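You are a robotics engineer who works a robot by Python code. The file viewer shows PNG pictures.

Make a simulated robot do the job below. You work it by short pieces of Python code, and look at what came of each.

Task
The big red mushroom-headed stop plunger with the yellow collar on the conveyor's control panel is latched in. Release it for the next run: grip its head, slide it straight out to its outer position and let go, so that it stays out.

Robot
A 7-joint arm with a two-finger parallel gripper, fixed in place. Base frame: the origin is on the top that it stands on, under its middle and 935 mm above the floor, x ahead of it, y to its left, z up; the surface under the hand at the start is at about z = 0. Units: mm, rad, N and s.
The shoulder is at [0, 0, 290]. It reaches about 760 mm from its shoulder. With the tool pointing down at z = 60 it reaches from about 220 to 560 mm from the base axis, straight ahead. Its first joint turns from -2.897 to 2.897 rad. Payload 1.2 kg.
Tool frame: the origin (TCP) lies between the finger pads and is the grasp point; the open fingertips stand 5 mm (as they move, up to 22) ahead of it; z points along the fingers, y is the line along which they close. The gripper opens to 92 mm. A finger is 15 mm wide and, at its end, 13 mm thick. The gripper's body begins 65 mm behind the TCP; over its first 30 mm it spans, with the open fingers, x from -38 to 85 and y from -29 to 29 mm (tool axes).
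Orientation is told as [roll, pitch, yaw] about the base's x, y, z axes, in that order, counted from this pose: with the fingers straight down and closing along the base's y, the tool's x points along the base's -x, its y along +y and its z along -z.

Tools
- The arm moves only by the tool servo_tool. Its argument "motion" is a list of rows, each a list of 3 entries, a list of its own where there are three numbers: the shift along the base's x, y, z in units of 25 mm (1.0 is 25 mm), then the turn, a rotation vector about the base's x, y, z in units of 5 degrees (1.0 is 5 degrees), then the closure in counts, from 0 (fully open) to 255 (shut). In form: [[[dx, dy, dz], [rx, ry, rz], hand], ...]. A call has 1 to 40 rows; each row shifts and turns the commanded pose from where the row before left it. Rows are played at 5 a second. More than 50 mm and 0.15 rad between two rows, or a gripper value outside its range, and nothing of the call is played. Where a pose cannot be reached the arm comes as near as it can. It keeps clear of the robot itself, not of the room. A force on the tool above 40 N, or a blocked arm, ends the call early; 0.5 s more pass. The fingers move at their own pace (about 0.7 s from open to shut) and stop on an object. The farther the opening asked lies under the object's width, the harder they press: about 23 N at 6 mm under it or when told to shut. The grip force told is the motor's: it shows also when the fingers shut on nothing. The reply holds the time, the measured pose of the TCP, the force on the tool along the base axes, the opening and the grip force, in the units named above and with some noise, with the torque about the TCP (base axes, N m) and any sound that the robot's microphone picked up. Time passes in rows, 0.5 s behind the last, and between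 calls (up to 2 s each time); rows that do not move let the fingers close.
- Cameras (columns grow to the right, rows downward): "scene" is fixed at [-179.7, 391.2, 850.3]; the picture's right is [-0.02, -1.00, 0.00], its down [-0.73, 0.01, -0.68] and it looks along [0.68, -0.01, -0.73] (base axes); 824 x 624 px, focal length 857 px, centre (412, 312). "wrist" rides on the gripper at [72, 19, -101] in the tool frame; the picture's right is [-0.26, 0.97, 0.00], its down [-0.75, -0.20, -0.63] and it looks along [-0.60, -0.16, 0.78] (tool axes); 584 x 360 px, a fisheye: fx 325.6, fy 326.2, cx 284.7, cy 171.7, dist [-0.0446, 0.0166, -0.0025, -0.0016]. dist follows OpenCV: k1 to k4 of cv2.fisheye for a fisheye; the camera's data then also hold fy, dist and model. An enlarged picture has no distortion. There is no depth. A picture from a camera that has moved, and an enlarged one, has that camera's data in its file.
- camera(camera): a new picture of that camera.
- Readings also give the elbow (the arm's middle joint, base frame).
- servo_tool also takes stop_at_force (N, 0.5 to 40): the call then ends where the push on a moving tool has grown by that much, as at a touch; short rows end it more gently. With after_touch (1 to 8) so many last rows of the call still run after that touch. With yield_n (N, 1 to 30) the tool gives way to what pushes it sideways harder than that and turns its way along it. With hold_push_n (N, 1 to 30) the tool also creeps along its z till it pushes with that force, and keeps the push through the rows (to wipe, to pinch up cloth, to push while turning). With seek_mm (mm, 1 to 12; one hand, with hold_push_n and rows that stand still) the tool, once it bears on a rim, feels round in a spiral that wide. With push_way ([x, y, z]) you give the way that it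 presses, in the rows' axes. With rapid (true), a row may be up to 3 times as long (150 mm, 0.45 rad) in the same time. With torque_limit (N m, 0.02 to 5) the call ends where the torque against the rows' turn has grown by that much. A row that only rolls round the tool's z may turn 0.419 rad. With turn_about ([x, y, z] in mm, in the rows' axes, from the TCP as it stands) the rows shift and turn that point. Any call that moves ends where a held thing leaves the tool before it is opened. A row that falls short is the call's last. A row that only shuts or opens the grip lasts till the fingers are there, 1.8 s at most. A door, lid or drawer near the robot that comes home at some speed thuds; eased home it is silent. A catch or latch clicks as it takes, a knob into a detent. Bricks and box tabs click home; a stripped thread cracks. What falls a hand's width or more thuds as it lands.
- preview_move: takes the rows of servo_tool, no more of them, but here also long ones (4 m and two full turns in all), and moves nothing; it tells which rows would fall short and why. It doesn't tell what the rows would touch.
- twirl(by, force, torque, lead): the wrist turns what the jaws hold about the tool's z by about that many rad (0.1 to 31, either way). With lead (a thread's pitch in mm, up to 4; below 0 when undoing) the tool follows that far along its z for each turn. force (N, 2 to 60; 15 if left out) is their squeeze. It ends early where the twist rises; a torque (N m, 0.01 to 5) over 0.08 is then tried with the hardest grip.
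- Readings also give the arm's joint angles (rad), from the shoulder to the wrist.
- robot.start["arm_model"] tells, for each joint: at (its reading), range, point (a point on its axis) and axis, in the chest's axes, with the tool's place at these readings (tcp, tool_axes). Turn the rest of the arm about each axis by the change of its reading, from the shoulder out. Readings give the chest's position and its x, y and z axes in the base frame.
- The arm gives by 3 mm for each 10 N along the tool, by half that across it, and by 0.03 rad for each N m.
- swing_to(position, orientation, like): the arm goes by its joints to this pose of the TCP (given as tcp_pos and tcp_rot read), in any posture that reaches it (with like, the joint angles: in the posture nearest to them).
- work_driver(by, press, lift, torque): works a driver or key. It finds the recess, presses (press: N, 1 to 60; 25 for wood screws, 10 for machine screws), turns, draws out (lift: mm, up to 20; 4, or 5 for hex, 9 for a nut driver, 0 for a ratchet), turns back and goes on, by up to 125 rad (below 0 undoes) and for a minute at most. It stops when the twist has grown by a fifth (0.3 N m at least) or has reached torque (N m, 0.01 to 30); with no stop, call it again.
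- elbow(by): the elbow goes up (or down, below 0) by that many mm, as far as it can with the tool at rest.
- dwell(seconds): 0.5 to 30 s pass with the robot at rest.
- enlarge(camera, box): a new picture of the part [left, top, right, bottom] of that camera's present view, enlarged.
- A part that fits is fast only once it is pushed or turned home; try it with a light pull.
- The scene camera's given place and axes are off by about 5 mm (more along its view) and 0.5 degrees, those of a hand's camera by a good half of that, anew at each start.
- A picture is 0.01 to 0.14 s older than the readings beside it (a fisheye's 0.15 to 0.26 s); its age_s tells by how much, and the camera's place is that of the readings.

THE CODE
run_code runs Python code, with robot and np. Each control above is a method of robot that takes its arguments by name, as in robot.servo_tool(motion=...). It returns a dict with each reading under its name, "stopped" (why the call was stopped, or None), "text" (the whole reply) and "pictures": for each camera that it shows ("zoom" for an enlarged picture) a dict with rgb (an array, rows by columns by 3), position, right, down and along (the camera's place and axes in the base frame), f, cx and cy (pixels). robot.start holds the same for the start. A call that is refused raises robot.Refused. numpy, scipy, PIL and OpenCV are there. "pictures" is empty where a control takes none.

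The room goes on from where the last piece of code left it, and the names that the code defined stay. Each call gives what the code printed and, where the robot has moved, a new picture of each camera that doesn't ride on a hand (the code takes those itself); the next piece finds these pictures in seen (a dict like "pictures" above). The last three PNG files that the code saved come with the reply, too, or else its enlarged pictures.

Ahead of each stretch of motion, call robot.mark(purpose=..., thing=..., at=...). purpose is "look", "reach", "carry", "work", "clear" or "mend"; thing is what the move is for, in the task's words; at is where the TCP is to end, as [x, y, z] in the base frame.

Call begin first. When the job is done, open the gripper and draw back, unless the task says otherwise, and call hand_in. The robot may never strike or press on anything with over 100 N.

Request:
begin()

```text
The code runs in /workdir/runs/start0.
time: 0.0
tcp_pos: [269.8, 194.9, 392.6]
tcp_rot: [0.0, -0.001, -0.002]
force: [1.0, -1.1, -0.2]
moment: [0.01, -0.01, -0.01]
finger_gap: 92.2
gripper_force: 0.1
joint angles: [-0.639, 0.11, -0.024, 1.52, -0.044, 1.511, 0.66]
elbow: [48.6, 33.4, 578.9]
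chest position: [0.8, 0.4, 290.3]
chest axes: [[1.0, -0.0004, 0.0], [0.0004, 1.0, 0.0], [0.0, 0.0, 1.0]]
at 0 s; pictures: scene
```

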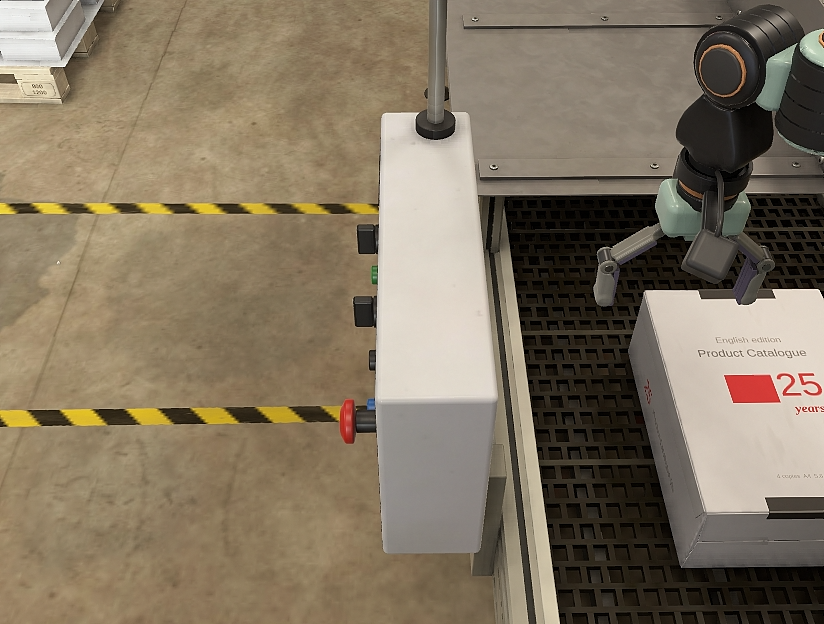

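```python
from PIL import Image
print({k:v for k,v in robot.start.items() if k not in ('pictures','text')})
for k,v in robot.start['pictures'].items():
    print(k,{a:b for a,b in v.items() if a!='rgb'})
z=robot.enlarge(camera='scene',box=[310,360,430,470])
print({a:b for a,b in z['pictures']['zoom'].items() if a!='rgb'})
Image.fromarray(z['pictures']['zoom']['rgb']).save('z1.png')
z2=robot.enlarge(camera='scene',box=[300,180,520,480])
Image.fromarray(z2['pictures']['zoom']['rgb']).save('z2.png')
w=robot.camera(camera='wrist')
print(w['text'])
print({a:b for a,b in w['pictures']['wrist'].items() if a!='rgb'})
Image.fromarray(w['pictures']['wrist']['rgb']).save('w.png')
```

```text
{'stopped': None, 'time': 0.0, 'tcp_pos': [269.8, 194.9, 392.6], 'tcp_rot': [0.0, -0.001, -0.002], 'force': [1.0, -1.1, -0.2], 'moment': [0.01, -0.01, -0.01], 'finger_gap': 92.2, 'gripper_force': 0.1, 'joint angles': [-0.639, 0.11, -0.024, 1.52, -0.044, 1.511, 0.66], 'elbow': [48.6, 33.4, 578.9], 'chest position': [0.8, 0.4, 290.3], 'chest axes': [[1.0, -0.0004, 0.0], [0.0004, 1.0, 0.0], [0.0, 0.0, 1.0]], 'arm_model': {'at': [-0.63897, 0.11048, -0.02391, 1.52018, -0.04416, 1.51093, 0.65956], 'range': [[-2.86234, 2.86234], [-1.46608, 2.05949], [-2.56563, 2.56563], [0.03491, 2.56563], [-1.46608, 1.46608], [-2.00713, 2.00713], [-3.00197, 3.00197]], 'point': [[0.0, 0.0, -100.0], [0.0, 0.0, 0.0], [7.7, 5.7, 86.5], [50.0, 36.3, 285.0], [227.6, 161.8, 302.0], [270.2, 194.8, 298.8], [270.2, 194.8, 228.8]], 'axis': [[0.0, 0.0, -1.0], [-0.5963, 0.8027, 0.0], [0.0885, 0.0658, 0.9939], [-0.577, 0.8167, -0.0026], [-0.0473, -0.0366, -0.9982], [-0.6124, 0.7905, 0.0], [0.0001, 0.0001, -1.0]], 'slides': [False, False, False, False, False, False, False], 'tcp': [270.2, 194.8, 102.8], 'tool_axes': [[-1.0, 0.0005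, -0.0001], [0.0005, 1.0, 0.0001], [0.0001, 0.0001, -1.0]]}}
scene {'position': array([-179.7,  391.2,  850.3]), 'right': array([-0.0153, -0.9999,  0.    ]), 'down': array([-0.7328,  0.0112, -0.6804]), 'along': array([ 0.6803, -0.0104, -0.7329]), 'f': 857.2, 'cx': 412.0, 'cy': 312.0, 'age_s': 0.096}
wrist {'position': array([199. , 215.4, 494.9]), 'right': array([2.619e-01, 9.651e-01, 5.000e-04]), 'down': array([ 0.7529, -0.2046,  0.6255]), 'along': array([ 0.6037, -0.1635, -0.7803]), 'f': 325.6, 'cx': 284.7, 'cy': 171.7, 'fy': 326.2, 'dist': array([-0.0446,  0.0166, -0.0025, -0.0016]), 'model': 'fisheye', 'age_s': 0.203}
{'position': array([-179.7,  391.2,  850.3]), 'right': array([-0.0153, -0.9999,  0.    ]), 'down': array([-0.7328,  0.0112, -0.6804]), 'along': array([ 0.6803, -0.0104, -0.7329]), 'f': 4862.7, 'cx': 650.3, 'cy': -272.3, 'age_s': 0.096}
taken
{'position': array([199. , 215.4, 494.9]), 'right': array([2.619e-01, 9.651e-01, 5.000e-04]), 'down': array([ 0.7529, -0.2046,  0.6255]), 'along': array([ 0.6037, -0.1635, -0.7803]), 'f': 325.6, 'cx': 284.7, 'cy': 171.7, 'fy': 326.2, 'dist': array([-0.0446,  0.0166, -0.0025, -0.0016]), 'model': 'fisheye', 'age_s': 0.203}
at 0 s; pictures: z1.png, z2.png, w.png
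```

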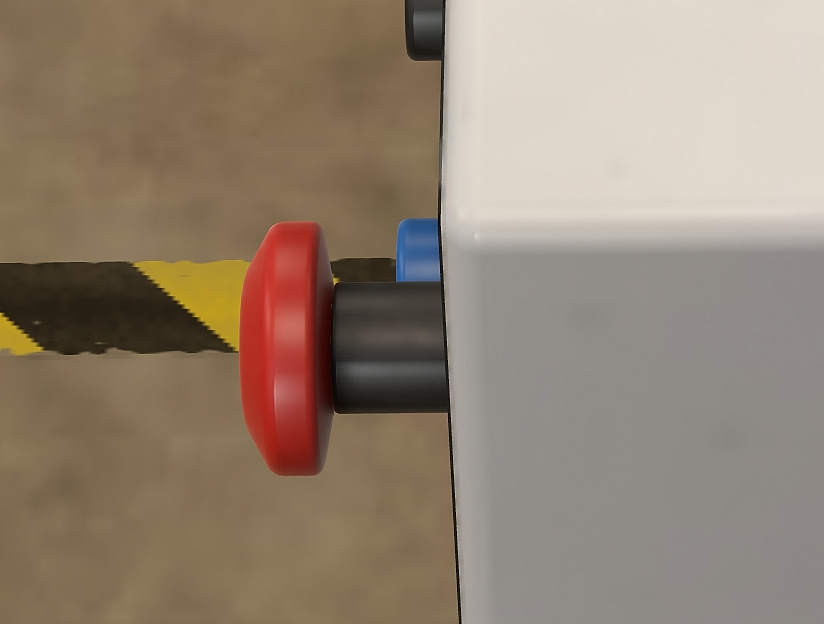

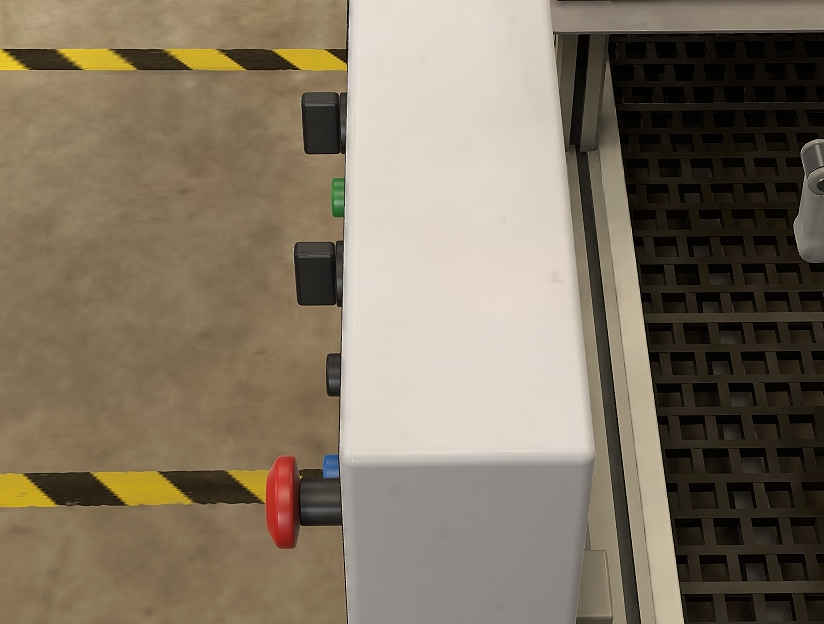

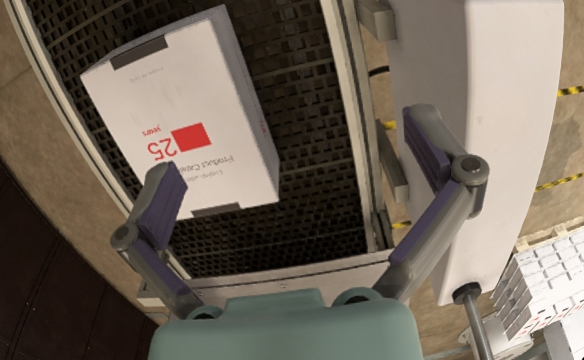

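```python
import cv2
W0=w['pictures']['wrist']; S0=robot.start['pictures']['scene']
Image.fromarray(W0['rgb']).resize((1752,1080),Image.LANCZOS).save('w_big.png')
za=robot.enlarge(camera='wrist',box=[400,220,540,360]); Za=za['pictures']['zoom']
print({a:b for a,b in Za.items() if a!='rgb'},Za['rgb'].shape)
Image.fromarray(Za['rgb']).save('za.png')
zb=robot.enlarge(camera='scene',box=[360,70,500,180]); Zb=zb['pictures']['zoom']
print({a:b for a,b in Zb.items() if a!='rgb'},Zb['rgb'].shape)
Image.fromarray(Zb['rgb']).save('zb.png')
```

```text
{'position': array([199. , 215.4, 494.9]), 'right': array([2.619e-01, 9.651e-01, 5.000e-04]), 'down': array([ 0.7529, -0.2046,  0.6255]), 'along': array([ 0.6037, -0.1635, -0.7803]), 'f': 651.6, 'cx': -244.7, 'cy': -64.3, 'age_s': 0.203} (584, 584, 3)
{'position': array([-179.7,  391.2,  850.3]), 'right': array([-0.0153, -0.9999,  0.    ]), 'down': array([-0.7328,  0.0112, -0.6804]), 'along': array([ 0.6803, -0.0104, -0.7329]), 'f': 4862.7, 'cx': 309.9, 'cy': 1372.8, 'age_s': 0.096} (624, 824, 3)
at 0 s; pictures: w_big.png, za.png, zb.png
```

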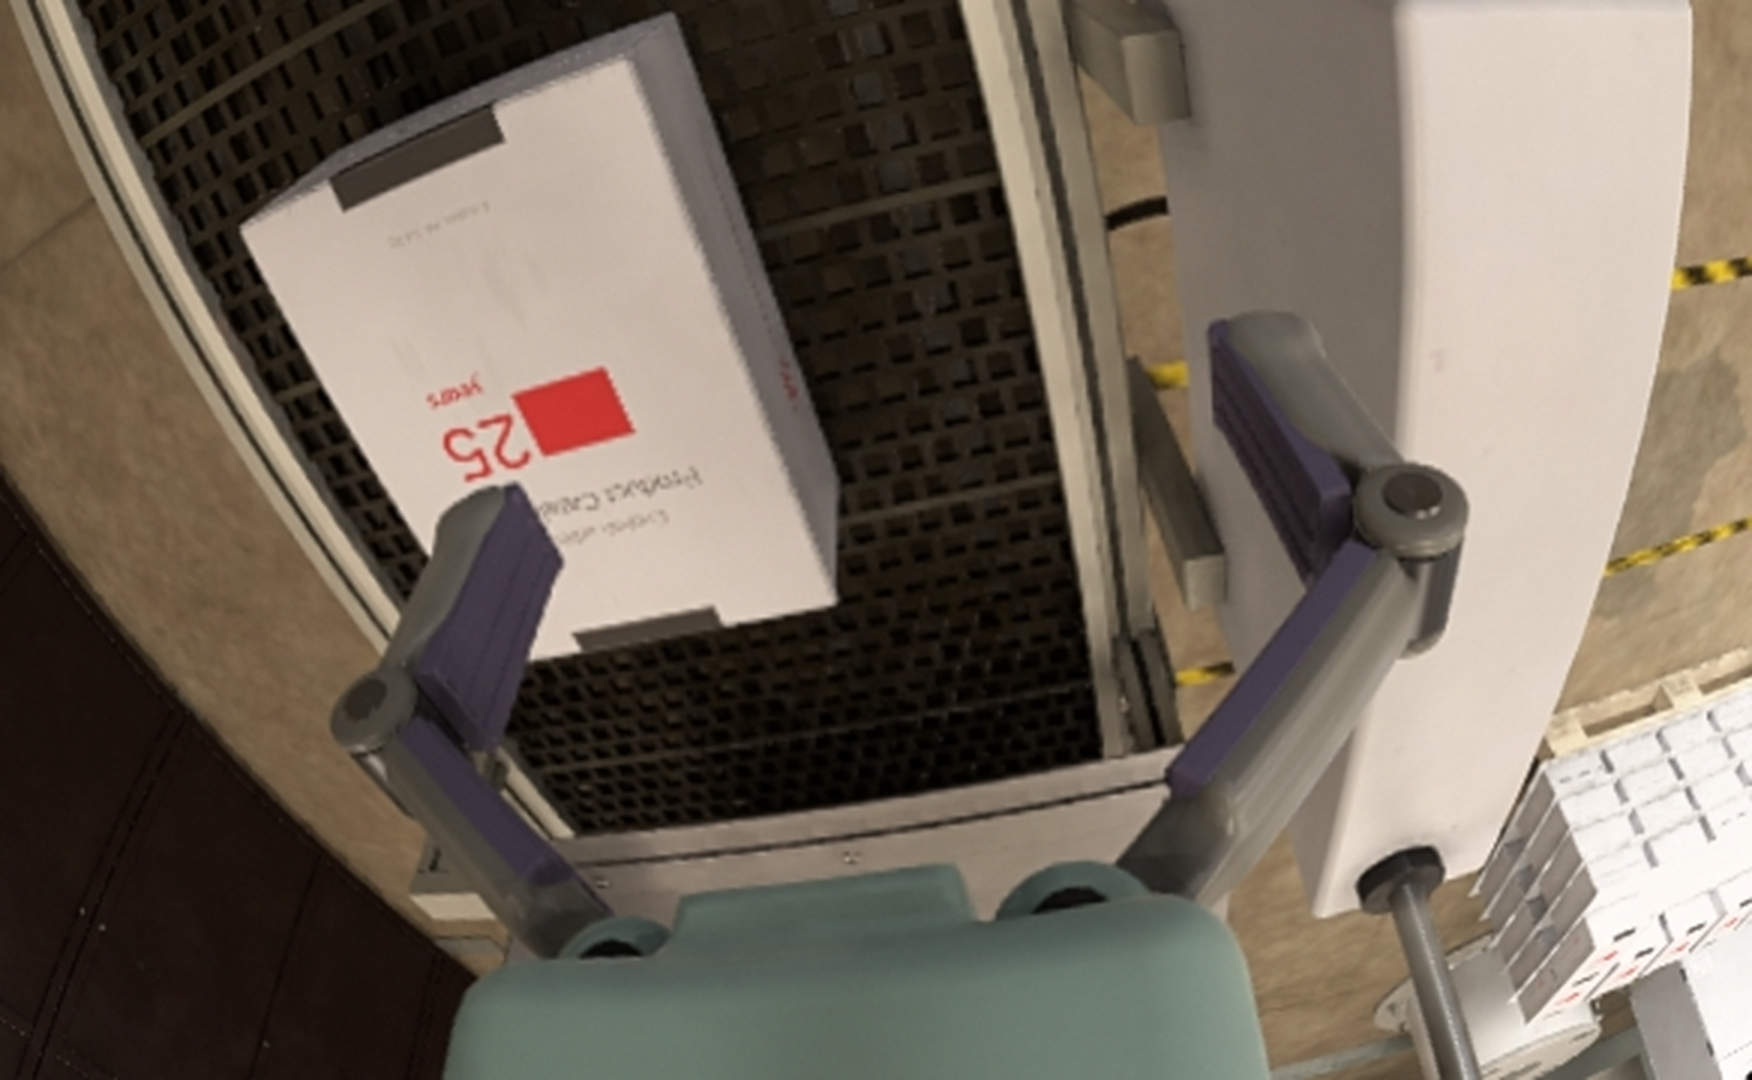

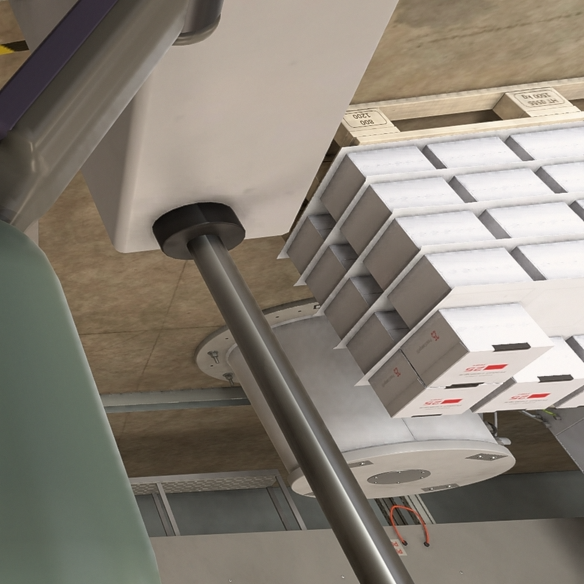

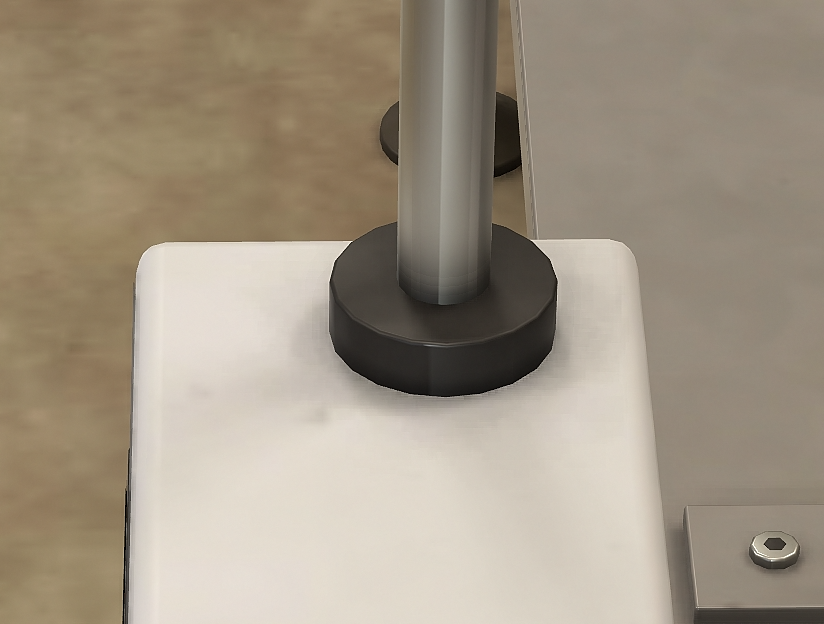

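```python
def ray(P,u,v):
    if P.get('model')=='fisheye':
        K=np.array([[P['f'],0,P['cx']],[0,P['fy'],P['cy']],[0,0,1.]])
        q=cv2.fisheye.undistortPoints(np.array([[[u,v]]],float),K,np.array(P['dist'],float))[0,0]
        x,y=q
    else:
        x=(u-P['cx'])/P['f']; y=(v-P['cy'])/P['f']
    d=x*np.array(P['right'])+y*np.array(P['down'])+np.array(P['along'])
    return np.array(P['position'],float),d/np.linalg.norm(d)
def tri(*rs):
    A=np.zeros((3,3));b=np.zeros(3)
    for o,d in rs:
        M=np.eye(3)-np.outer(d,d);A+=M;b+=M@o
    p=np.linalg.solve(A,b)
    return p.round(1),[round(float(np.linalg.norm(np.cross(p-o,d))),1) for o,d in rs]
def proj(P,p):
    r=np.array(p,float)-P['position']
    x,y,zz=r@P['right'],r@P['down'],r@P['along']
    if P.get('model')=='fisheye':
        th=np.arctan2(np.hypot(x,y),zz);k=P['dist']
        td=th*(1+k[0]*th**2+k[1]*th**4+k[2]*th**6+k[3]*th**8)
        n=np.hypot(x,y)
        return np.array([P['cx']+P['f']*td*x/n,P['cy']+P['fy']*td*y/n])
    return np.array([P['cx']+P['f']*x/zz,P['cy']+P['f']*y/zz])
def onplane(r,ax,val):
    o,d=r; return (o+d*(val-o[ax])/d[ax]).round(1)
print('pole',tri(ray(Za,203,238),ray(Zb,444,283)))
print('far -y corner',tri(ray(Za,120,250),ray(Zb,628,243)))
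print('near -y corner',tri(ray(W0,1402/3,5/3),ray(S0,495,400)))
print('near +y corner',tri(ray(W0,1688/3,3/3),ray(S0,378,400)))
print('spot',tri(ray(W0,1438/3,360/3),ray(S0,300+ (556-412)/2.08+110,180+277/2.08)))
print('box red',tri(ray(W0,607/3,368/3),ray(S0,731,402)))
print('box corner',tri(ray(W0,836/3,603/3),ray(S0,644,291)))
Z1=z['pictures']['zoom']
for nm,(u,v) in dict(top=(296,222),bot=(298,476),tip=(240,348),back=(332,348),stemT=(440,283),stemB=(447,412)).items():
    print(nm,[onplane(ray(Z1,u,v),2,h) for h in (200,250,300)])
```

```text
pole (array([583.8, 353.9, 327. ]), [1.6, 1.6])
far -y corner (array([607.8, 318.1, 318.4]), [0.9, 0.9])
near -y corner (array([240.5, 321.1, 299.5]), [5.7, 5.7])
near +y corner (array([240.1, 414.1, 302.1]), [5.3, 5.3])
spot (array([326.7, 326.4, 309.6]), [5.1, 5.1])
box red (array([405.2,  22. ,  62.5]), [3.9, 3.9])
box corner (array([487.7, 125.1, 171.4]), [7.2, 7.2])
top [array([312.4, 442.8, 200. ]), array([274.5, 438.8, 250. ]), array([236.7, 434.8, 300. ])]
bot [array([261.8, 440.7, 200. ]), array([227.8, 436.9, 250. ]), array([193.9, 433.1, 300. ])]
tip [array([286.9, 451. , 200. ]), array([251. , 446.4, 250. ]), array([215.1, 441.8, 300. ])]
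back [array([286.6, 436. , 200. ]), array([250.8, 432.6, 250. ]), array([214.9, 429.1, 300. ])]
stemT [array([299.5, 418.6, 200. ]), array([262.6, 416.5, 250. ]), array([225.8, 414.4, 300. ])]
stemB [array([273.8, 417.1, 200. ]), array([238.9, 415.1, 250. ]), array([204. , 413.1, 300. ])]
at 0 s; pictures: none, as the robot has not moved
```

```python
from scipy.spatial.transform import Rotation as Rot, Slerp
from scipy.optimize import least_squares
AM=robot.start['arm_model']; CH=np.array([0,0,290.])
R0=np.array([[-1,0,0],[0,1,0],[0,0,-1.]])
def fk(q):
    R=np.eye(3);t=np.zeros(3);pts=[]
    for i in range(7):
        a=np.array(AM['axis'][i]);a=a/np.linalg.norm(a);p=np.array(AM['point'][i])
        pts.append(R@p+t+CH)
        Ri=Rot.from_rotvec(a*(q[i]-AM['at'][i])).as_matrix()
        t=R@(p-Ri@p)+t;R=R@Ri
    return R@np.array(AM['tcp'])+t+CH,R@np.array(AM['tool_axes']).T,pts
lo,hi=np.array(AM['range']).T
def ik(p,R,q0):
    def f(q):
        pp,RR,_=fk(q)
        return np.r_[pp-p,200*Rot.from_matrix(RR@R.T).as_rotvec(),0.5*(q-q0)]
    s=least_squares(f,np.clip(q0,lo+1e-3,hi-1e-3),bounds=(lo,hi))
    return s.x,np.linalg.norm(s.fun[:6])
def ori(e,t):
    e,t=np.radians([e,t])
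    zt=np.array([np.cos(t)*np.cos(e),-np.sin(t),-np.cos(t)*np.sin(e)]);yt=np.array([np.sin(e),0,np.cos(e)])
    return np.c_[np.cross(yt,zt),yt,zt]
def Rof(r): return Rot.from_euler('xyz',r['tcp_rot']).as_matrix()@R0
q0=np.array(AM['at'])
for e in (15,30,45,60):
  for t in (0,10,20):
    q,err=ik(np.array([273,450,217.]),ori(e,t),q0)
    print(e,t,q.round(2),round(err,1),fk(q)[2][3].round(),fk(q)[2][5].round())
print(onplane(ray(S0,385,552),0,236),onplane(ray(S0,378,400),0,236))
```

```text
15 0 [-1.64  1.08 -0.26  1.31  1.16  0.29  2.43] 0.0 [-10. 269. 402.] [ 84. 450. 268.]
15 10 [-1.67  1.26 -0.44  1.    1.23  0.61  2.27] 0.0 [-17. 284. 354.] [ 87. 484. 267.]
15 20 [-1.69  1.53 -1.    0.67  1.03  1.25  2.27] 0.0 [-10. 291. 285.] [ 95. 517. 265.]
30 0 [-1.53  0.94 -0.14  1.31  1.05  0.41  2.33] 0.0 [ 16. 251. 437.] [103. 450. 315.]
30 10 [-1.6   1.13 -0.34  1.    1.13  0.73  2.18] 0.0 [  3. 274. 389.] [106. 484. 314.]
30 20 [-1.64  1.39 -0.86  0.67  0.93  1.3   2.21] 0.0 [  2. 290. 323.] [114. 517. 309.]
45 0 [-1.4   0.86 -0.05  1.25  0.93  0.59  2.23] 0.0 [ 42. 236. 456.] [134. 450. 356.]
45 10 [-1.51  1.06 -0.3   0.93  1.02  0.92  2.08] 0.0 [ 26. 266. 407.] [137. 484. 354.]
45 20 [-1.55  1.3  -0.78  0.62  0.75  1.44  2.22] 0.0 [ 26. 285. 347.] [143. 517. 347.]
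60 0 [-1.26  0.85  0.03  1.13  0.82  0.82  2.15] 0.0 [ 70. 226. 460.] [175. 450. 387.]
60 10 [-1.41  1.05 -0.31  0.8   0.86  1.2   2.05] 0.0 [ 52. 261. 408.] [177. 484. 384.]
60 20 [-1.4   1.27 -0.67  0.45  0.45  1.64  2.34] 0.0 [ 66. 277. 354.] [181. 517. 377.]
[236.  412.4  43.2] [236.  412.1 299.3]
at 0 s; pictures: none, as the robot has not moved
```

```python
def rows_from(ps,Rs,hand):
    rows=[]
    for i in range(1,len(ps)):
        h=hand[i-1] if hasattr(hand,'__len__') else hand
        rows.append([((ps[i]-ps[i-1])/25).tolist(),(np.degrees(Rot.from_matrix(Rs[i]@Rs[i-1].T).as_rotvec())/5).tolist(),int(h)])
    return rows
hand_pts=np.array([[x,y,zz] for x in(-12,12) for y in(-68,68) for zz in(8,-45)]+[[x,y,zz] for x in(-38,85) for y in(-32,32) for zz in(-65,-95)]+[[x,y,zz] for x in(-45,105) for y in(-45,45) for zz in(-110,-150)]+[[x,y,-200] for x in(-50,50) for y in(-50,50)],float)
BL=np.array([230,312,30.]);BH=np.array([612,418,320.])
def clear(p,R,pts=hand_pts):
    P=p+pts@R.T
    return np.linalg.norm(np.maximum(0,np.maximum(BL-P,P-BH)),axis=1).min()
Rg=ori(32,16); G=np.array([273,440,217.])
pA=np.array(robot.start['tcp_pos']);RA=Rof(robot.start)
pB=G-105*Rg[:,2]
c1=np.array([215,300,410.]);c2=np.array([150,470,380.])
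N=24
s=np.linspace(0,1,N+1);s=0.5*(s+ (3*s**2-2*s**3))*1.0
s=0.25*np.linspace(0,1,N+1)+0.75*(3*np.linspace(0,1,N+1)**2-2*np.linspace(0,1,N+1)**3)
ps=[(1-u)**3*pA+3*u*(1-u)**2*c1+3*u*u*(1-u)*c2+u**3*pB for u in s]
sl=Slerp([0,1],Rot.from_matrix([RA,Rg]));Rs=[sl(u).as_matrix() for u in s]
q=q0.copy()
for p,R in zip(ps,Rs):
    q,err=ik(p,R,q);P=fk(q)[2]
    print(p.round(),round(clear(p,R)),q.round(2),round(err,1),P[3].round(),P[5].round())
rows=rows_from(ps,Rs,0)
print(max(np.linalg.norm(r[1])*5*np.pi/180 for r in rows))
print(robot.preview_move(motion=rows)['text'])
```

```text
[270. 195. 393.] 81 [-0.64  0.11 -0.03  1.52 -0.04  1.51  0.66] 0.0 [ 50.  36. 575.] [270. 195. 589.]
[267. 199. 393.] 79 [-0.67  0.1  -0.03  1.53 -0.01  1.49  0.67] 0.0 [ 47.  36. 576.] [264. 198. 589.]
[264. 206. 394.] 77 [-0.71  0.09 -0.04  1.54  0.04  1.47  0.69] 0.0 [ 43.  35. 576.] [257. 202. 590.]
[259. 216. 395.] 75 [-0.76  0.08 -0.04  1.55  0.11  1.44  0.71] 0.0 [ 38.  35. 577.] [246. 209. 591.]
[254. 227. 396.] 73 [-0.81  0.06 -0.03  1.57  0.2   1.4   0.73] 0.0 [ 34.  35. 578.] [234. 217. 591.]
[247. 241. 397.] 74 [-0.87  0.06 -0.01  1.58  0.31  1.35  0.77] 0.0 [ 30.  35. 578.] [219. 228. 591.]
[240. 256. 397.] 76 [-0.92  0.06  0.02  1.58  0.42  1.3   0.81] 0.0 [ 28.  38. 578.] [202. 241. 589.]
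[232. 274. 397.] 78 [-0.99  0.07  0.05  1.58  0.54  1.24  0.86] 0.0 [ 26.  43. 577.] [184. 256. 586.]
[224. 292. 395.] 80 [-1.06  0.09  0.08  1.57  0.67  1.17  0.92] 0.0 [ 26.  51. 576.] [165. 273. 581.]
[216. 312. 393.] 81 [-1.14  0.13  0.1   1.55  0.79  1.11  0.98] 0.0 [ 26.  63. 574.] [146. 292. 575.]
[208. 332. 390.] 74 [-1.22  0.19  0.11  1.51  0.92  1.04  1.05] 0.0 [ 25.  80. 569.] [126. 313. 567.]
[201. 352. 385.] 68 [-1.3   0.26  0.11  1.46  1.04  0.98  1.11] 0.0 [ 24. 100. 563.] [107. 335. 556.]
[194. 372. 379.] 70 [-1.39  0.34  0.1   1.39  1.15  0.92  1.18] 0.0 [ 20. 123. 554.] [ 90. 357. 544.]
[188. 390. 372.] 75 [-1.47  0.43  0.07  1.31  1.24  0.87  1.24] 0.0 [ 13. 147. 541.] [ 73. 380. 531.]
[183. 407. 364.] 79 [-1.53  0.53  0.03  1.21  1.33  0.84  1.29] 0.0 [  5. 172. 525.] [ 59. 402. 515.]
[180. 422. 354.] 77 [-1.6   0.64 -0.02  1.1   1.4   0.83  1.33] 0.0 [ -4. 196. 506.] [ 47. 424. 499.]
[178. 435. 344.] 74 [-1.65  0.75 -0.1   0.98  1.47  0.84  1.35] 0.0 [-15. 219. 482.] [ 38. 443. 481.]
[176. 446. 333.] 69 [-1.72  0.87 -0.28  0.86  1.47  0.94  1.4 ] 0.0 [-29. 239. 454.] [ 31. 461. 464.]
[177. 454. 322.] 64 [-1.77  1.01 -0.48  0.74  1.47  1.09  1.42] 0.0 [-38. 257. 422.] [ 26. 477. 446.]
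[178. 460. 311.] 59 [-1.81  1.12 -0.71  0.68  1.38  1.27  1.52] 0.0 [-44. 268. 395.] [ 24. 490. 429.]
[179. 465. 300.] 53 [-1.81  1.21 -0.86  0.64  1.29  1.39  1.65] 0.0 [-45. 276. 374.] [ 23. 501. 413.]
[181. 467. 290.] 48 [-1.81  1.28 -0.96  0.61  1.22  1.48  1.76] 0.0 [-43. 280. 358.] [ 24. 509. 399.]
[184. 468. 282.] 43 [-1.8   1.32 -1.02  0.58  1.16  1.54  1.85] 0.0 [-40. 284. 346.] [ 25. 516. 386.]
[186. 469. 275.] 40 [-1.79  1.36 -1.07  0.56  1.12  1.58  1.92] 0.0 [-36. 286. 337.] [ 26. 520. 377.]
[187. 469. 270.] 38 [-1.78  1.38 -1.09  0.54  1.1   1.61  1.96] 0.0 [-34. 287. 331.] [ 28. 523. 370.]
0.1108946341679559
would fall short: row 14, 15, 16, 17, 18, 19, 20, 21 (row 14: the arm would meet the robot's body; short by 18.0 mm and 0.087 rad; no clear posture reaches the last pose from here; it does with the tool turned by [0.279, 0.349, 0.262] rad about the base axes)
at 0 s; pictures: scene
```

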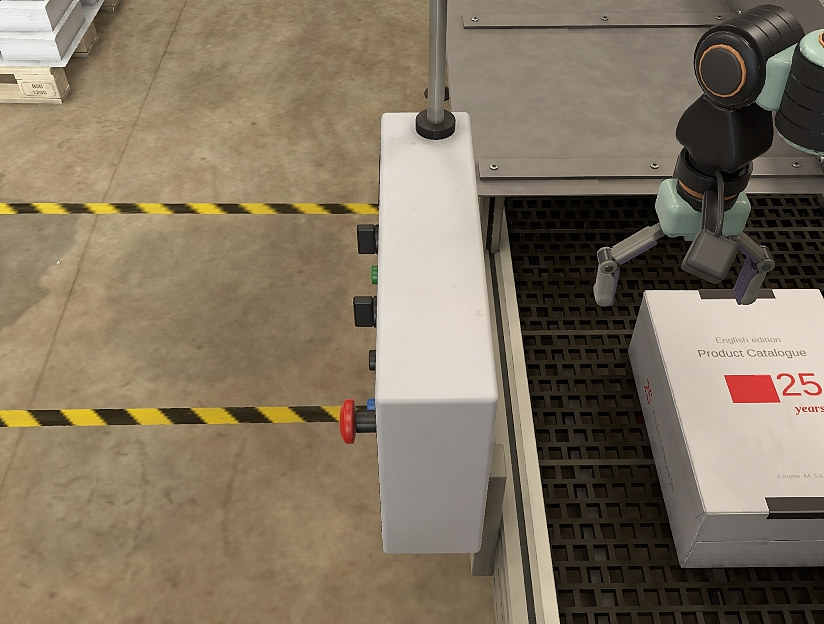

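```python
def plan(e,t,so=100,c1=(225,300,410),c2=(170,470,390),N=22,G=G):
    Rg=ori(e,t);pB=G-so*Rg[:,2];c1=np.array(c1,float);c2=np.array(c2,float)
    l=np.linspace(0,1,N+1);s=0.25*l+0.75*(3*l**2-2*l**3)
    ps=[(1-u)**3*pA+3*u*(1-u)**2*c1+3*u*u*(1-u)*c2+u**3*pB for u in s]
    sl=Slerp([0,1],Rot.from_matrix([RA,Rg]));Rs=[sl(u).as_matrix() for u in s]
    return ps,Rs
for e in (20,35,45,55,65,75):
  for t in (0,8,15):
    ps,Rs=plan(e,t)
    R=Rs[-1];p=ps[-1]
    ps2=ps+[p+(G-p)*k/4 for k in range(1,5)]+[G+[0,15,0]]
    Rs2=Rs+[R]*5
    print(e,t,robot.preview_move(motion=rows_from(ps2,Rs2,0))['text'][:260])
```

```text
20 0 would fall short: row 16, 17, 18, 19, 20, 21, 22 (row 16: the arm would meet the robot's body; short by 8.0 mm and 0.052 rad; no clear posture reaches the last pose from here; it does with the tool turned by [0.0, 0.262, 0.0] rad about the base axes)
20 8 would fall short: row 14, 15, 16, 17, 18, 19, 20, 21, 22 (row 14: the arm would meet the robot's body; short by 7.0 mm and 0.052 rad; no clear posture reaches the last pose from here; it does with the tool turned by [0.087, 0.192, 0.157] rad about the base axe
20 15 would fall short: row 13, 14, 15, 16, 17, 18, 19, 20, 21, 22 (row 13: the arm would meet the robot's body; short by 11.0 mm and 0.07 rad; no clear posture reaches the last pose from here; it does with the tool turned by [0.105, 0.175, 0.157] rad about the base
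35 0 would fall short: row 17, 18, 19, 20, 21 (row 17: the arm would meet the robot's body; short by 3.0 mm and 0.017 rad; another posture of the arm reaches the last pose)
35 8 would fall short: row 14, 15, 16, 17, 18, 19, 20 (row 14: the arm would meet the robot's body; short by 8.0 mm and 0.052 rad; no clear posture reaches the last pose from here; it does with the tool turned by [0.035, 0.262, -0.017] rad about the base axes)
35 15 would fall short: row 13, 14, 15, 16, 17, 18, 19, 20 (row 13: the arm would meet the robot's body; short by 19.0 mm and 0.105 rad; no clear posture reaches the last pose from here; it does with the tool turned by [0.14, 0.175, 0.122] rad about the base axes)
45 0 would fall short: row 19, 20 (row 19: the arm would meet the robot's body; short by 11.0 mm and 0.07 rad; another posture of the arm reaches the last pose)
45 8 would fall short: row 14, 15, 16, 17 (row 14: the arm would meet the robot's body; short by 18.0 mm and 0.105 rad; no clear posture reaches the last pose from here; it does with the tool turned by [0.157, 0.192, 0.105] rad about the base axes)
45 15 would fall short: row 12, 13, 14, 15, 16, 18 (row 12: the arm would meet the robot's body; short by 11.0 mm and 0.052 rad; no clear posture reaches the last pose from here; it does with the tool turned by [0.157, 0.175, 0.105] rad about the base axes)
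55 0 every row is in reach
55 8 would fall short: row 13, 14, 15, 16 (row 13: the arm would meet the robot's body; short by 19.0 mm and 0.105 rad; no clear posture reaches the last pose from here; it does with the tool turned by [0.175, 0.192, 0.087] rad about the base axes)
55 15 would fall short: row 11, 12, 13, 14, 15, 16 (row 11: the arm would meet the robot's body; short by 11.0 mm and 0.052 rad; no clear posture reaches the last pose from here; it does with the tool turned by [0.175, 0.175, 0.07] rad about the base axes)
65 0 would fall short: row 13, 14, 15 (row 13: the arm would meet the robot's body; short by 6.0 mm and 0.035 rad; another posture of the arm reaches the last pose)
65 8 would fall short: row 11, 12, 13, 14, 15, 16 (row 11: the arm would meet the robot's body; short by 13.0 mm and 0.07 rad; no clear posture reaches the last pose from here; it does with the tool turned by [0.175, 0.192, 0.052] rad about the base axes)
65 15 would fall short: row 11, 18, 19, 20, 21, 22, 23, 24, 25, 26 (row 11: the arm would meet the robot's body; short by 18.0 mm and 0.087 rad; another posture of the arm reaches the last pose)
75 0 every row is in reach
75 8 every row is in reach
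75 15 would fall short: row 16, 17, 18, 19, 21 (row 16: joint 6 at its end (1 is at the shoulder); short by 7.0 mm and 0.052 rad; another posture of the arm reaches the last pose)
at 0 s; pictures: scene
```

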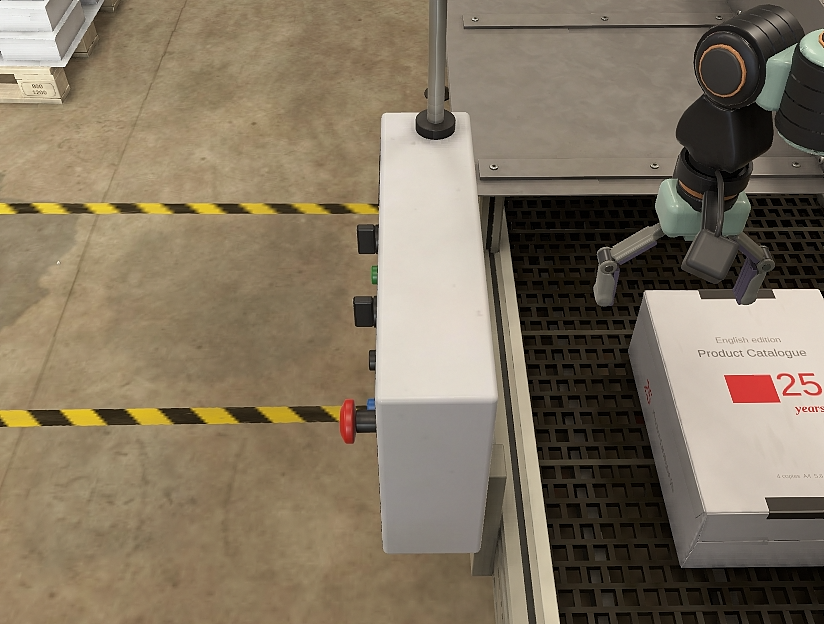

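```python
def plan2(e,t,off,c1,c2,N=24,pw=1.0,pt=2.0,G=G):
    pB=G+np.array(off,float);c1=np.array(c1,float);c2=np.array(c2,float)
    l=np.linspace(0,1,N+1);s=0.25*l+0.75*(3*l**2-2*l**3)
    ps=[(1-u)**3*pA+3*u*(1-u)**2*c1+3*u*u*(1-u)*c2+u**3*pB for u in s]
    Rs=[]
    for u in s:
        yaw=-90*u; ee=(90-e)*u**pw; tt=t*u**pt
        R=Rot.from_euler('y',-ee,degrees=True)*Rot.from_euler('x',-tt,degrees=True)*Rot.from_euler('z',yaw,degrees=True)
        Rs.append(R.as_matrix()@R0)
    Rs[0]=RA
    return ps,Rs
print(np.abs(plan2(30,12,[0,0,0],pA,pA)[1][-1]-ori(30,12)).max())
for e,t in ((25,12),(32,14),(40,16)):
  for off in ([-50,30,35],[-30,35,30],[-65,20,30]):
   for pw in (1,2):
    ps,Rs=plan2(e,t,off,(260,330,430),(225,485,420),pw=pw,pt=3)
    R=Rs[-1];p=ps[-1]
    ps2=ps+[p+(G-p)*k/3 for k in range(1,4)]+[G+[0,15,0]]
    Rs2=Rs+[R]*4
    print(e,t,off,pw,round(min(clear(a,b) for a,b in zip(ps,Rs))),robot.preview_move(motion=rows_from(ps2,Rs2,0))['text'][:200])
```

```text
3.885780586188048e-16
25 12 [-50, 30, 35] 1 33 would fall short: row 10, 11, 12, 19, 20, 21, 23 (row 10: the arm would meet the robot's body; short by 9.0 mm and 0.052 rad; no clear posture reaches the last pose from here; it does with the tool tu
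25 12 [-50, 30, 35] 2 39 would fall short: row 15, 16, 17, 18, 19, 20, 21, 22, 23, 24 (row 15: the arm would meet the robot's body; short by 18.0 mm and 0.122 rad; no clear posture reaches the last pose from here; it does wit
25 12 [-30, 35, 30] 1 26 would fall short: row 10, 11, 12, 22, 23 (row 10: the arm would meet the robot's body; short by 11.0 mm and 0.052 rad; no clear posture reaches the last pose from here; it does with the tool turned by
25 12 [-30, 35, 30] 2 36 would fall short: row 15, 16, 17, 18, 19, 20, 21, 22, 23, 24, 26, 27 (row 15: the arm would meet the robot's body; short by 9.0 mm and 0.07 rad; no clear posture reaches the last pose from here; it do
25 12 [-65, 20, 30] 1 29 would fall short: row 11, 12, 13, 18, 19, 20, 22, 24 (row 11: the arm would meet the robot's body; short by 21.0 mm and 0.105 rad; no clear posture reaches the last pose from here; it does with the to
25 12 [-65, 20, 30] 2 29 would fall short: row 15, 16, 17, 18, 19, 20, 21, 22, 23, 24 (row 15: the arm would meet the robot's body; short by 18.0 mm and 0.122 rad; no clear posture reaches the last pose from here; it does wit
32 14 [-50, 30, 35] 1 37 would fall short: row 10, 11, 12, 13 (row 10: the arm would meet the robot's body; short by 20.0 mm and 0.105 rad; no clear posture reaches the last pose from here; it does with the tool turned by [0.
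32 14 [-50, 30, 35] 2 38 would fall short: row 16, 17, 18, 19, 20, 21, 22, 23, 24 (row 16: the arm would meet the robot's body; short by 16.0 mm and 0.122 rad; no clear posture reaches the last pose from here; it does with th
32 14 [-30, 35, 30] 1 31 would fall short: row 10, 11, 12, 14 (row 10: the arm would meet the robot's body; short by 11.0 mm and 0.052 rad; no clear posture reaches the last pose from here; it does with the tool turned by [0.
32 14 [-30, 35, 30] 2 38 would fall short: row 16, 17, 18, 19, 20, 21, 22, 23, 24, 27 (row 16: the arm would meet the robot's body; short by 17.0 mm and 0.122 rad; no clear posture reaches the last pose from here; it does wit
32 14 [-65, 20, 30] 1 28 would fall short: row 10, 11, 12, 18, 20, 23 (row 10: the arm would meet the robot's body; short by 10.0 mm and 0.052 rad; no clear posture reaches the last pose from here; it does with the tool turne
32 14 [-65, 20, 30] 2 28 would fall short: row 15, 16, 17, 18, 19, 20, 21, 22, 23, 24 (row 15: the arm would meet the robot's body; short by 8.0 mm and 0.052 rad; no clear posture reaches the last pose from here; it does with
40 16 [-50, 30, 35] 1 38 would fall short: row 12, 15, 16, 17, 18, 19, 20, 21, 22, 23, 24, 25, 26, 27 (row 12: the arm would meet the robot's body; short by 18.0 mm and 0.087 rad; no clear posture reaches the last pose from h
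40 16 [-50, 30, 35] 2 38 would fall short: row 16, 18, 19, 20, 21, 22, 23, 24, 25, 26, 27 (row 16: the arm would meet the robot's body; short by 7.0 mm and 0.052 rad; no clear posture reaches the last pose from here; it does 
40 16 [-30, 35, 30] 1 35 would fall short: row 12, 15, 16, 17, 18, 19, 20, 21, 22, 23, 24, 25, 26, 27 (row 12: the arm would meet the robot's body; short by 19.0 mm and 0.105 rad; no clear posture reaches the last pose from h
40 16 [-30, 35, 30] 2 41 would fall short: row 17, 19, 20, 21, 22, 23, 24, 25, 26, 27 (row 17: the arm would meet the robot's body; short by 15.0 mm and 0.105 rad; no clear posture reaches the last pose from here; it does wit
40 16 [-65, 20, 30] 1 28 would fall short: row 12, 14, 15, 16, 17, 18, 19, 20, 21, 22, 23, 24 (row 12: the arm would meet the robot's body; short by 19.0 mm and 0.105 rad; no clear posture reaches the last pose from here; it 
40 16 [-65, 20, 30] 2 28 would fall short: row 16, 17, 18, 19, 20, 21, 22, 23, 24 (row 16: the arm would meet the robot's body; short by 9.0 mm and 0.052 rad; no clear posture reaches the last pose from here; it does with the
at 0 s; pictures: scene
```

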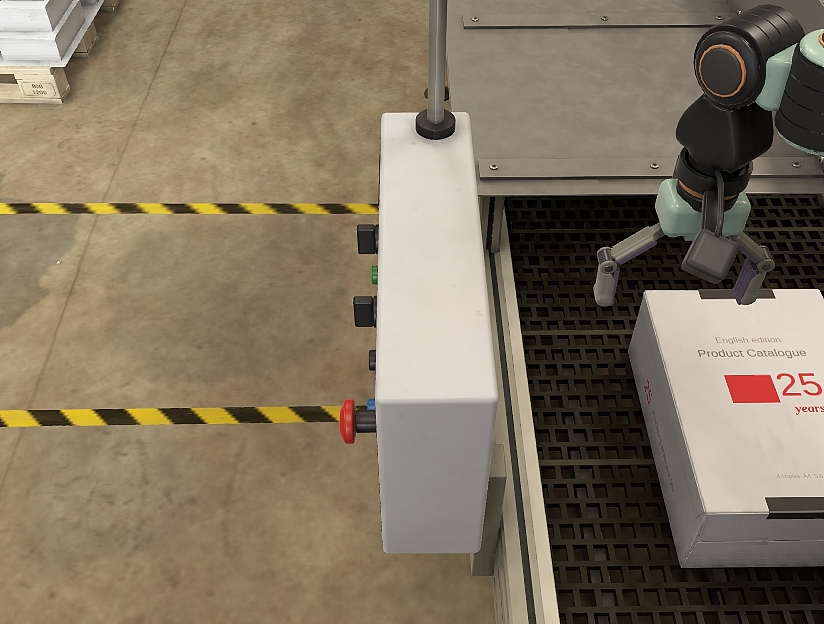

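```python
import re
def prev(ps,Rs):
    t=robot.preview_move(motion=rows_from(ps,Rs,0))['text']
    m=re.match(r'would fall short: row ([\d, ]+) \(',t)
    return ([int(x) for x in m.group(1).split(',')] if m else []),t
def qs(ps,Rs):
    q=q0.copy();o=[]
    for p,R in zip(ps,Rs):
        q,err=ik(p,R,q);o.append(q)
    return np.array(o)
for args in (dict(e=32,t=14,off=[-50,30,35],pw=1),dict(e=32,t=14,off=[-50,30,35],pw=2),dict(e=40,t=16,off=[-50,30,35],pw=1)):
    ps,Rs=plan2(c1=(260,330,430),c2=(225,485,420),pt=3,**args)
    bad,t=prev(ps,Rs);Q=qs(ps,Rs)
    print(args,t)
    for i in range(8,len(ps)): print(i,'X' if i in bad else ' ',Q[i].round(2))
```

```text
{'e': 32, 't': 14, 'off': [-50, 30, 35], 'pw': 1} would fall short: row 10, 11, 12, 13 (row 10: the arm would meet the robot's body; short by 20.0 mm and 0.105 rad; no clear posture reaches the last pose from here; it does with the tool turned by [0.279, 0.367, 0.262] rad about the base axes)
8   [-1.42  0.31 -0.49  1.26  0.57  1.41  0.82]
9   [-1.48  0.38 -0.52  1.2   0.64  1.4   0.88]
10 X [-1.53  0.44 -0.55  1.14  0.7   1.38  0.95]
11 X [-1.57  0.51 -0.57  1.08  0.75  1.37  1.03]
12 X [-1.6   0.59 -0.59  1.01  0.81  1.36  1.11]
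13 X [-1.63  0.67 -0.61  0.94  0.85  1.35  1.19]
14   [-1.65  0.75 -0.64  0.88  0.9   1.34  1.27]
15   [-1.66  0.83 -0.66  0.82  0.94  1.34  1.35]
16   [-1.68  0.91 -0.69  0.77  0.98  1.33  1.43]
17   [-1.69  0.98 -0.71  0.72  1.02  1.33  1.52]
18   [-1.69  1.05 -0.74  0.69  1.06  1.33  1.6 ]
19   [-1.7   1.12 -0.76  0.65  1.09  1.33  1.67]
20   [-1.7   1.18 -0.78  0.63  1.12  1.33  1.74]
21   [-1.71  1.24 -0.8   0.61  1.14  1.33  1.81]
22   [-1.71  1.29 -0.82  0.59  1.16  1.34  1.87]
23   [-1.71  1.32 -0.84  0.58  1.17  1.35  1.91]
24   [-1.71  1.35 -0.85  0.57  1.18  1.35  1.94]
{'e': 32, 't': 14, 'off': [-50, 30, 35], 'pw': 2} would fall short: row 16, 17, 18, 19, 20, 21, 22, 23, 24 (row 16: the arm would meet the robot's body; short by 16.0 mm and 0.122 rad; no clear posture reaches the last pose from here; it does with the tool turned by [0.279, 0.367, 0.262] rad about the base axes)
8   [-1.08  0.36 -0.21  1.13  0.22  1.61  1.09]
9   [-1.16  0.41 -0.27  1.06  0.26  1.62  1.17]
10   [-1.23  0.47 -0.33  0.99  0.3   1.63  1.25]
11   [-1.3   0.54 -0.39  0.92  0.34  1.63  1.33]
12   [-1.36  0.61 -0.45  0.85  0.38  1.63  1.41]
13   [-1.42  0.67 -0.51  0.79  0.43  1.62  1.49]
14   [-1.48  0.74 -0.57  0.75  0.48  1.6   1.56]
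15   [-1.53  0.8  -0.62  0.72  0.53  1.57  1.64]
16 X [-1.57  0.87 -0.67  0.71  0.59  1.53  1.71]
17 X [-1.62  0.93 -0.71  0.71  0.65  1.49  1.77]
18 X [-1.65  0.99 -0.74  0.71  0.72  1.44  1.84]
19 X [-1.69  1.05 -0.77  0.72  0.78  1.4   1.9 ]
20 X [-1.71  1.11 -0.78  0.73  0.84  1.36  1.96]
21 X [-1.73  1.16 -0.8   0.73  0.9   1.33  2.02]
22 X [-1.74  1.21 -0.81  0.73  0.94  1.31  2.07]
23 X [-1.75  1.25 -0.82  0.72  0.97  1.3   2.11]
24 X [-1.75  1.28 -0.83  0.72  0.99  1.29  2.14]
{'e': 40, 't': 16, 'off': [-50, 30, 35], 'pw': 1} would fall short: row 12, 15, 16, 17, 18, 19, 20, 21, 22, 23, 24 (row 12: the arm would meet the robot's body; short by 18.0 mm and 0.087 rad; no clear posture reaches the last pose from here; it does with the tool turned by [0.314, 0.349, 0.209] rad about the base axes)
8   [-1.37  0.32 -0.47  1.24  0.49  1.46  0.87]
9   [-1.43  0.38 -0.5   1.18  0.55  1.45  0.94]
10   [-1.48  0.45 -0.53  1.11  0.61  1.45  1.01]
11   [-1.52  0.52 -0.56  1.04  0.66  1.45  1.08]
12 X [-1.55  0.6  -0.59  0.96  0.7   1.45  1.16]
13   [-1.58  0.68 -0.62  0.89  0.75  1.46  1.24]
14   [-1.6   0.76 -0.66  0.82  0.78  1.47  1.33]
15 X [-1.61  0.85 -0.69  0.75  0.81  1.48  1.41]
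16 X [-1.63  0.92 -0.73  0.69  0.84  1.49  1.5 ]
17 X [-1.63  1.   -0.76  0.64  0.87  1.5   1.59]
18 X [-1.64  1.07 -0.8   0.6   0.89  1.51  1.67]
19 X [-1.65  1.13 -0.83  0.57  0.91  1.52  1.75]
20 X [-1.65  1.19 -0.85  0.54  0.93  1.53  1.83]
21 X [-1.65  1.24 -0.88  0.53  0.95  1.54  1.9 ]
22 X [-1.66  1.28 -0.9   0.51  0.96  1.55  1.95]
23 X [-1.66  1.32 -0.91  0.51  0.97  1.55  2.  ]
24 X [-1.66  1.34 -0.92  0.5   0.98  1.56  2.03]
at 0 s; pictures: scene
```

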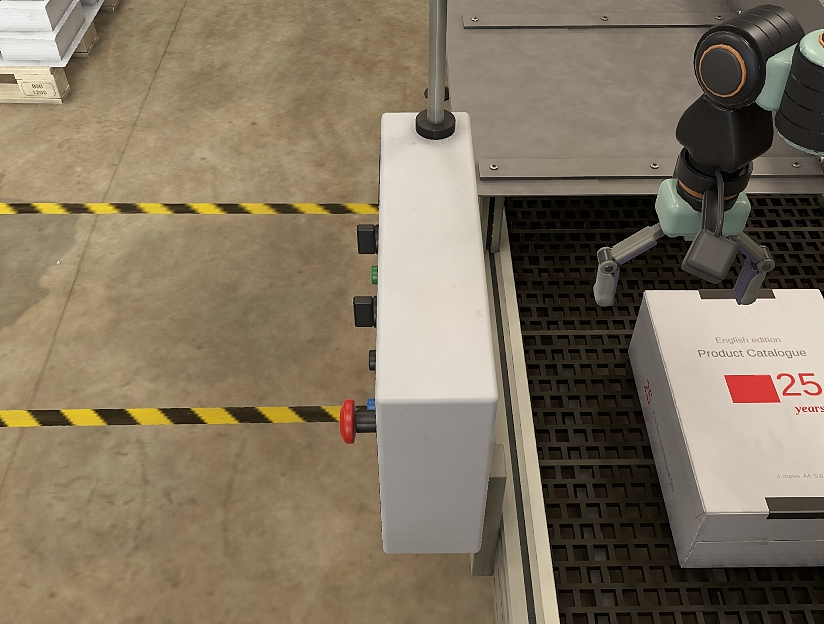

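```python
import time
def plan3(e,t,off,c1,c2,N=24,py=1.0,pw=1.0,pt=2.0,G=G):
    pB=G+np.array(off,float);c1=np.array(c1,float);c2=np.array(c2,float)
    l=np.linspace(0,1,N+1);s=0.25*l+0.75*(3*l**2-2*l**3)
    ps=[(1-u)**3*pA+3*u*(1-u)**2*c1+3*u*u*(1-u)*c2+u**3*pB for u in s]
    def pr(u,k): return u**k if k>=1 else 1-(1-u)**(1/k)
    Rs=[]
    for u in s:
        R=Rot.from_euler('y',-(90-e)*pr(u,pw),degrees=True)*Rot.from_euler('x',-t*pr(u,pt),degrees=True)*Rot.from_euler('z',-90*pr(u,py),degrees=True)
        Rs.append(R.as_matrix()@R0)
    Rs[0]=RA
    return ps,Rs
rng=np.random.default_rng(0);t0=time.time();res=[]
while time.time()-t0<70:
    e,t=[(30,12),(25,10),(20,8),(12,6),(30,8),(5,8)][rng.integers(6)]
    a=dict(e=e,t=t,off=[-rng.integers(40,75),rng.integers(10,35),rng.integers(10,45)],c1=(rng.integers(200,330),rng.integers(230,350),rng.integers(390,450)),c2=(rng.integers(150,290),rng.integers(400,490),rng.integers(340,440)),py=rng.choice([.5,.7,1,1.5]),pw=rng.choice([.5,.7,1,1.4]),pt=rng.choice([2,3,5]))
    ps,Rs=plan3(**a)
    c=min(clear(x,y) for x,y in zip(ps,Rs))
    if c<22: continue
    R=Rs[-1];p=ps[-1]
    bad,tx=prev(ps+[p+(G-p)*k/3 for k in range(1,4)]+[G+[0,15,0]],Rs+[R]*4)
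    res.append((len(bad),round(c),a,bad))
res.sort(key=lambda r:(r[0],-r[1]))
print(len(res))
for r in res[:25]: print(r[0],r[1],{k:np.array(v).tolist() for k,v in r[2].items()},r[3])
```

```text
95
3 31 {'e': 30, 't': 8, 'off': [-49, 31, 27], 'c1': [228, 323, 390], 'c2': [247, 489, 422], 'py': 1.0, 'pw': 1.0, 'pt': 2} [11, 12, 13]
3 25 {'e': 30, 't': 12, 'off': [-47, 16, 22], 'c1': [255, 256, 438], 'c2': [189, 439, 432], 'py': 1.5, 'pw': 0.7, 'pt': 3} [13, 14, 16]
3 23 {'e': 30, 't': 8, 'off': [-46, 14, 17], 'c1': [275, 290, 422], 'c2': [153, 460, 371], 'py': 1.5, 'pw': 1.4, 'pt': 2} [13, 14, 19]
3 22 {'e': 30, 't': 8, 'off': [-47, 13, 28], 'c1': [312, 339, 421], 'c2': [208, 466, 430], 'py': 0.7, 'pw': 1.0, 'pt': 2} [11, 12, 13]
4 40 {'e': 30, 't': 8, 'off': [-41, 31, 17], 'c1': [241, 270, 420], 'c2': [201, 453, 377], 'py': 1.0, 'pw': 1.4, 'pt': 2} [14, 15, 16, 19]
4 40 {'e': 30, 't': 8, 'off': [-54, 31, 36], 'c1': [213, 256, 407], 'c2': [162, 471, 392], 'py': 0.7, 'pw': 1.0, 'pt': 2} [13, 14, 15, 16]
4 36 {'e': 30, 't': 8, 'off': [-42, 34, 10], 'c1': [274, 255, 426], 'c2': [169, 427, 419], 'py': 1.5, 'pw': 0.5, 'pt': 5} [14, 15, 16, 17]
4 34 {'e': 25, 't': 10, 'off': [-42, 25, 10], 'c1': [223, 299, 416], 'c2': [176, 446, 437], 'py': 1.5, 'pw': 0.5, 'pt': 5} [12, 13, 14, 15]
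4 33 {'e': 20, 't': 8, 'off': [-68, 24, 41], 'c1': [282, 299, 419], 'c2': [155, 410, 411], 'py': 1.0, 'pw': 1.0, 'pt': 2} [13, 14, 16, 18]
4 25 {'e': 30, 't': 8, 'off': [-69, 16, 31], 'c1': [229, 247, 392], 'c2': [201, 431, 425], 'py': 1.0, 'pw': 0.7, 'pt': 2} [14, 15, 16, 17]
4 23 {'e': 30, 't': 8, 'off': [-41, 14, 16], 'c1': [313, 240, 425], 'c2': [196, 450, 408], 'py': 1.5, 'pw': 1.0, 'pt': 3} [15, 16, 17, 19]
5 40 {'e': 20, 't': 8, 'off': [-59, 31, 32], 'c1': [267, 253, 419], 'c2': [154, 458, 438], 'py': 1.0, 'pw': 1.4, 'pt': 3} [12, 13, 14, 21, 23]
5 34 {'e': 12, 't': 6, 'off': [-63, 25, 35], 'c1': [219, 274, 421], 'c2': [179, 460, 380], 'py': 1.5, 'pw': 0.7, 'pt': 2} [12, 13, 14, 15, 17]
5 33 {'e': 30, 't': 12, 'off': [-54, 31, 10], 'c1': [306, 323, 413], 'c2': [156, 442, 410], 'py': 1.5, 'pw': 0.5, 'pt': 5} [13, 14, 15, 16, 17]
5 29 {'e': 25, 't': 10, 'off': [-49, 28, 22], 'c1': [256, 265, 448], 'c2': [206, 438, 427], 'py': 1.5, 'pw': 0.5, 'pt': 2} [12, 13, 14, 15, 16]
5 28 {'e': 20, 't': 8, 'off': [-56, 19, 39], 'c1': [230, 300, 434], 'c2': [208, 457, 351], 'py': 1.0, 'pw': 0.7, 'pt': 2} [13, 14, 15, 16, 20]
5 25 {'e': 5, 't': 8, 'off': [-68, 11, 44], 'c1': [270, 344, 403], 'c2': [167, 463, 349], 'py': 1.5, 'pw': 0.7, 'pt': 2} [12, 13, 14, 16, 17]
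5 23 {'e': 12, 't': 6, 'off': [-47, 18, 31], 'c1': [293, 306, 419], 'c2': [185, 489, 431], 'py': 1.5, 'pw': 0.7, 'pt': 5} [12, 13, 14, 17, 20]
5 23 {'e': 25, 't': 10, 'off': [-57, 33, 15], 'c1': [308, 257, 407], 'c2': [213, 444, 425], 'py': 1.5, 'pw': 1.0, 'pt': 3} [15, 16, 17, 20, 24]
6 37 {'e': 12, 't': 6, 'off': [-73, 29, 14], 'c1': [204, 333, 414], 'c2': [158, 442, 378], 'py': 0.7, 'pw': 0.7, 'pt': 2} [11, 12, 13, 14, 15, 17]
6 37 {'e': 30, 't': 8, 'off': [-58, 30, 23], 'c1': [208, 324, 398], 'c2': [215, 464, 413], 'py': 0.5, 'pw': 1.0, 'pt': 2} [11, 12, 13, 18, 20, 21]
6 36 {'e': 30, 't': 8, 'off': [-67, 27, 26], 'c1': [241, 253, 405], 'c2': [187, 463, 344], 'py': 1.5, 'pw': 1.0, 'pt': 3} [15, 16, 17, 18, 19, 20]
6 35 {'e': 30, 't': 12, 'off': [-49, 26, 22], 'c1': [241, 243, 432], 'c2': [153, 441, 414], 'py': 1.0, 'pw': 1.0, 'pt': 5} [14, 15, 16, 17, 19, 21]
6 35 {'e': 5, 't': 8, 'off': [-65, 33, 23], 'c1': [228, 289, 400], 'c2': [177, 464, 432], 'py': 0.7, 'pw': 0.5, 'pt': 5} [11, 12, 13, 14, 15, 16]
6 32 {'e': 12, 't': 6, 'off': [-57, 23, 36], 'c1': [240, 251, 430], 'c2': [204, 483, 346], 'py': 1.0, 'pw': 1.0, 'pt': 2} [14, 15, 16, 17, 20, 23]
at 0 s; pictures: scene
```

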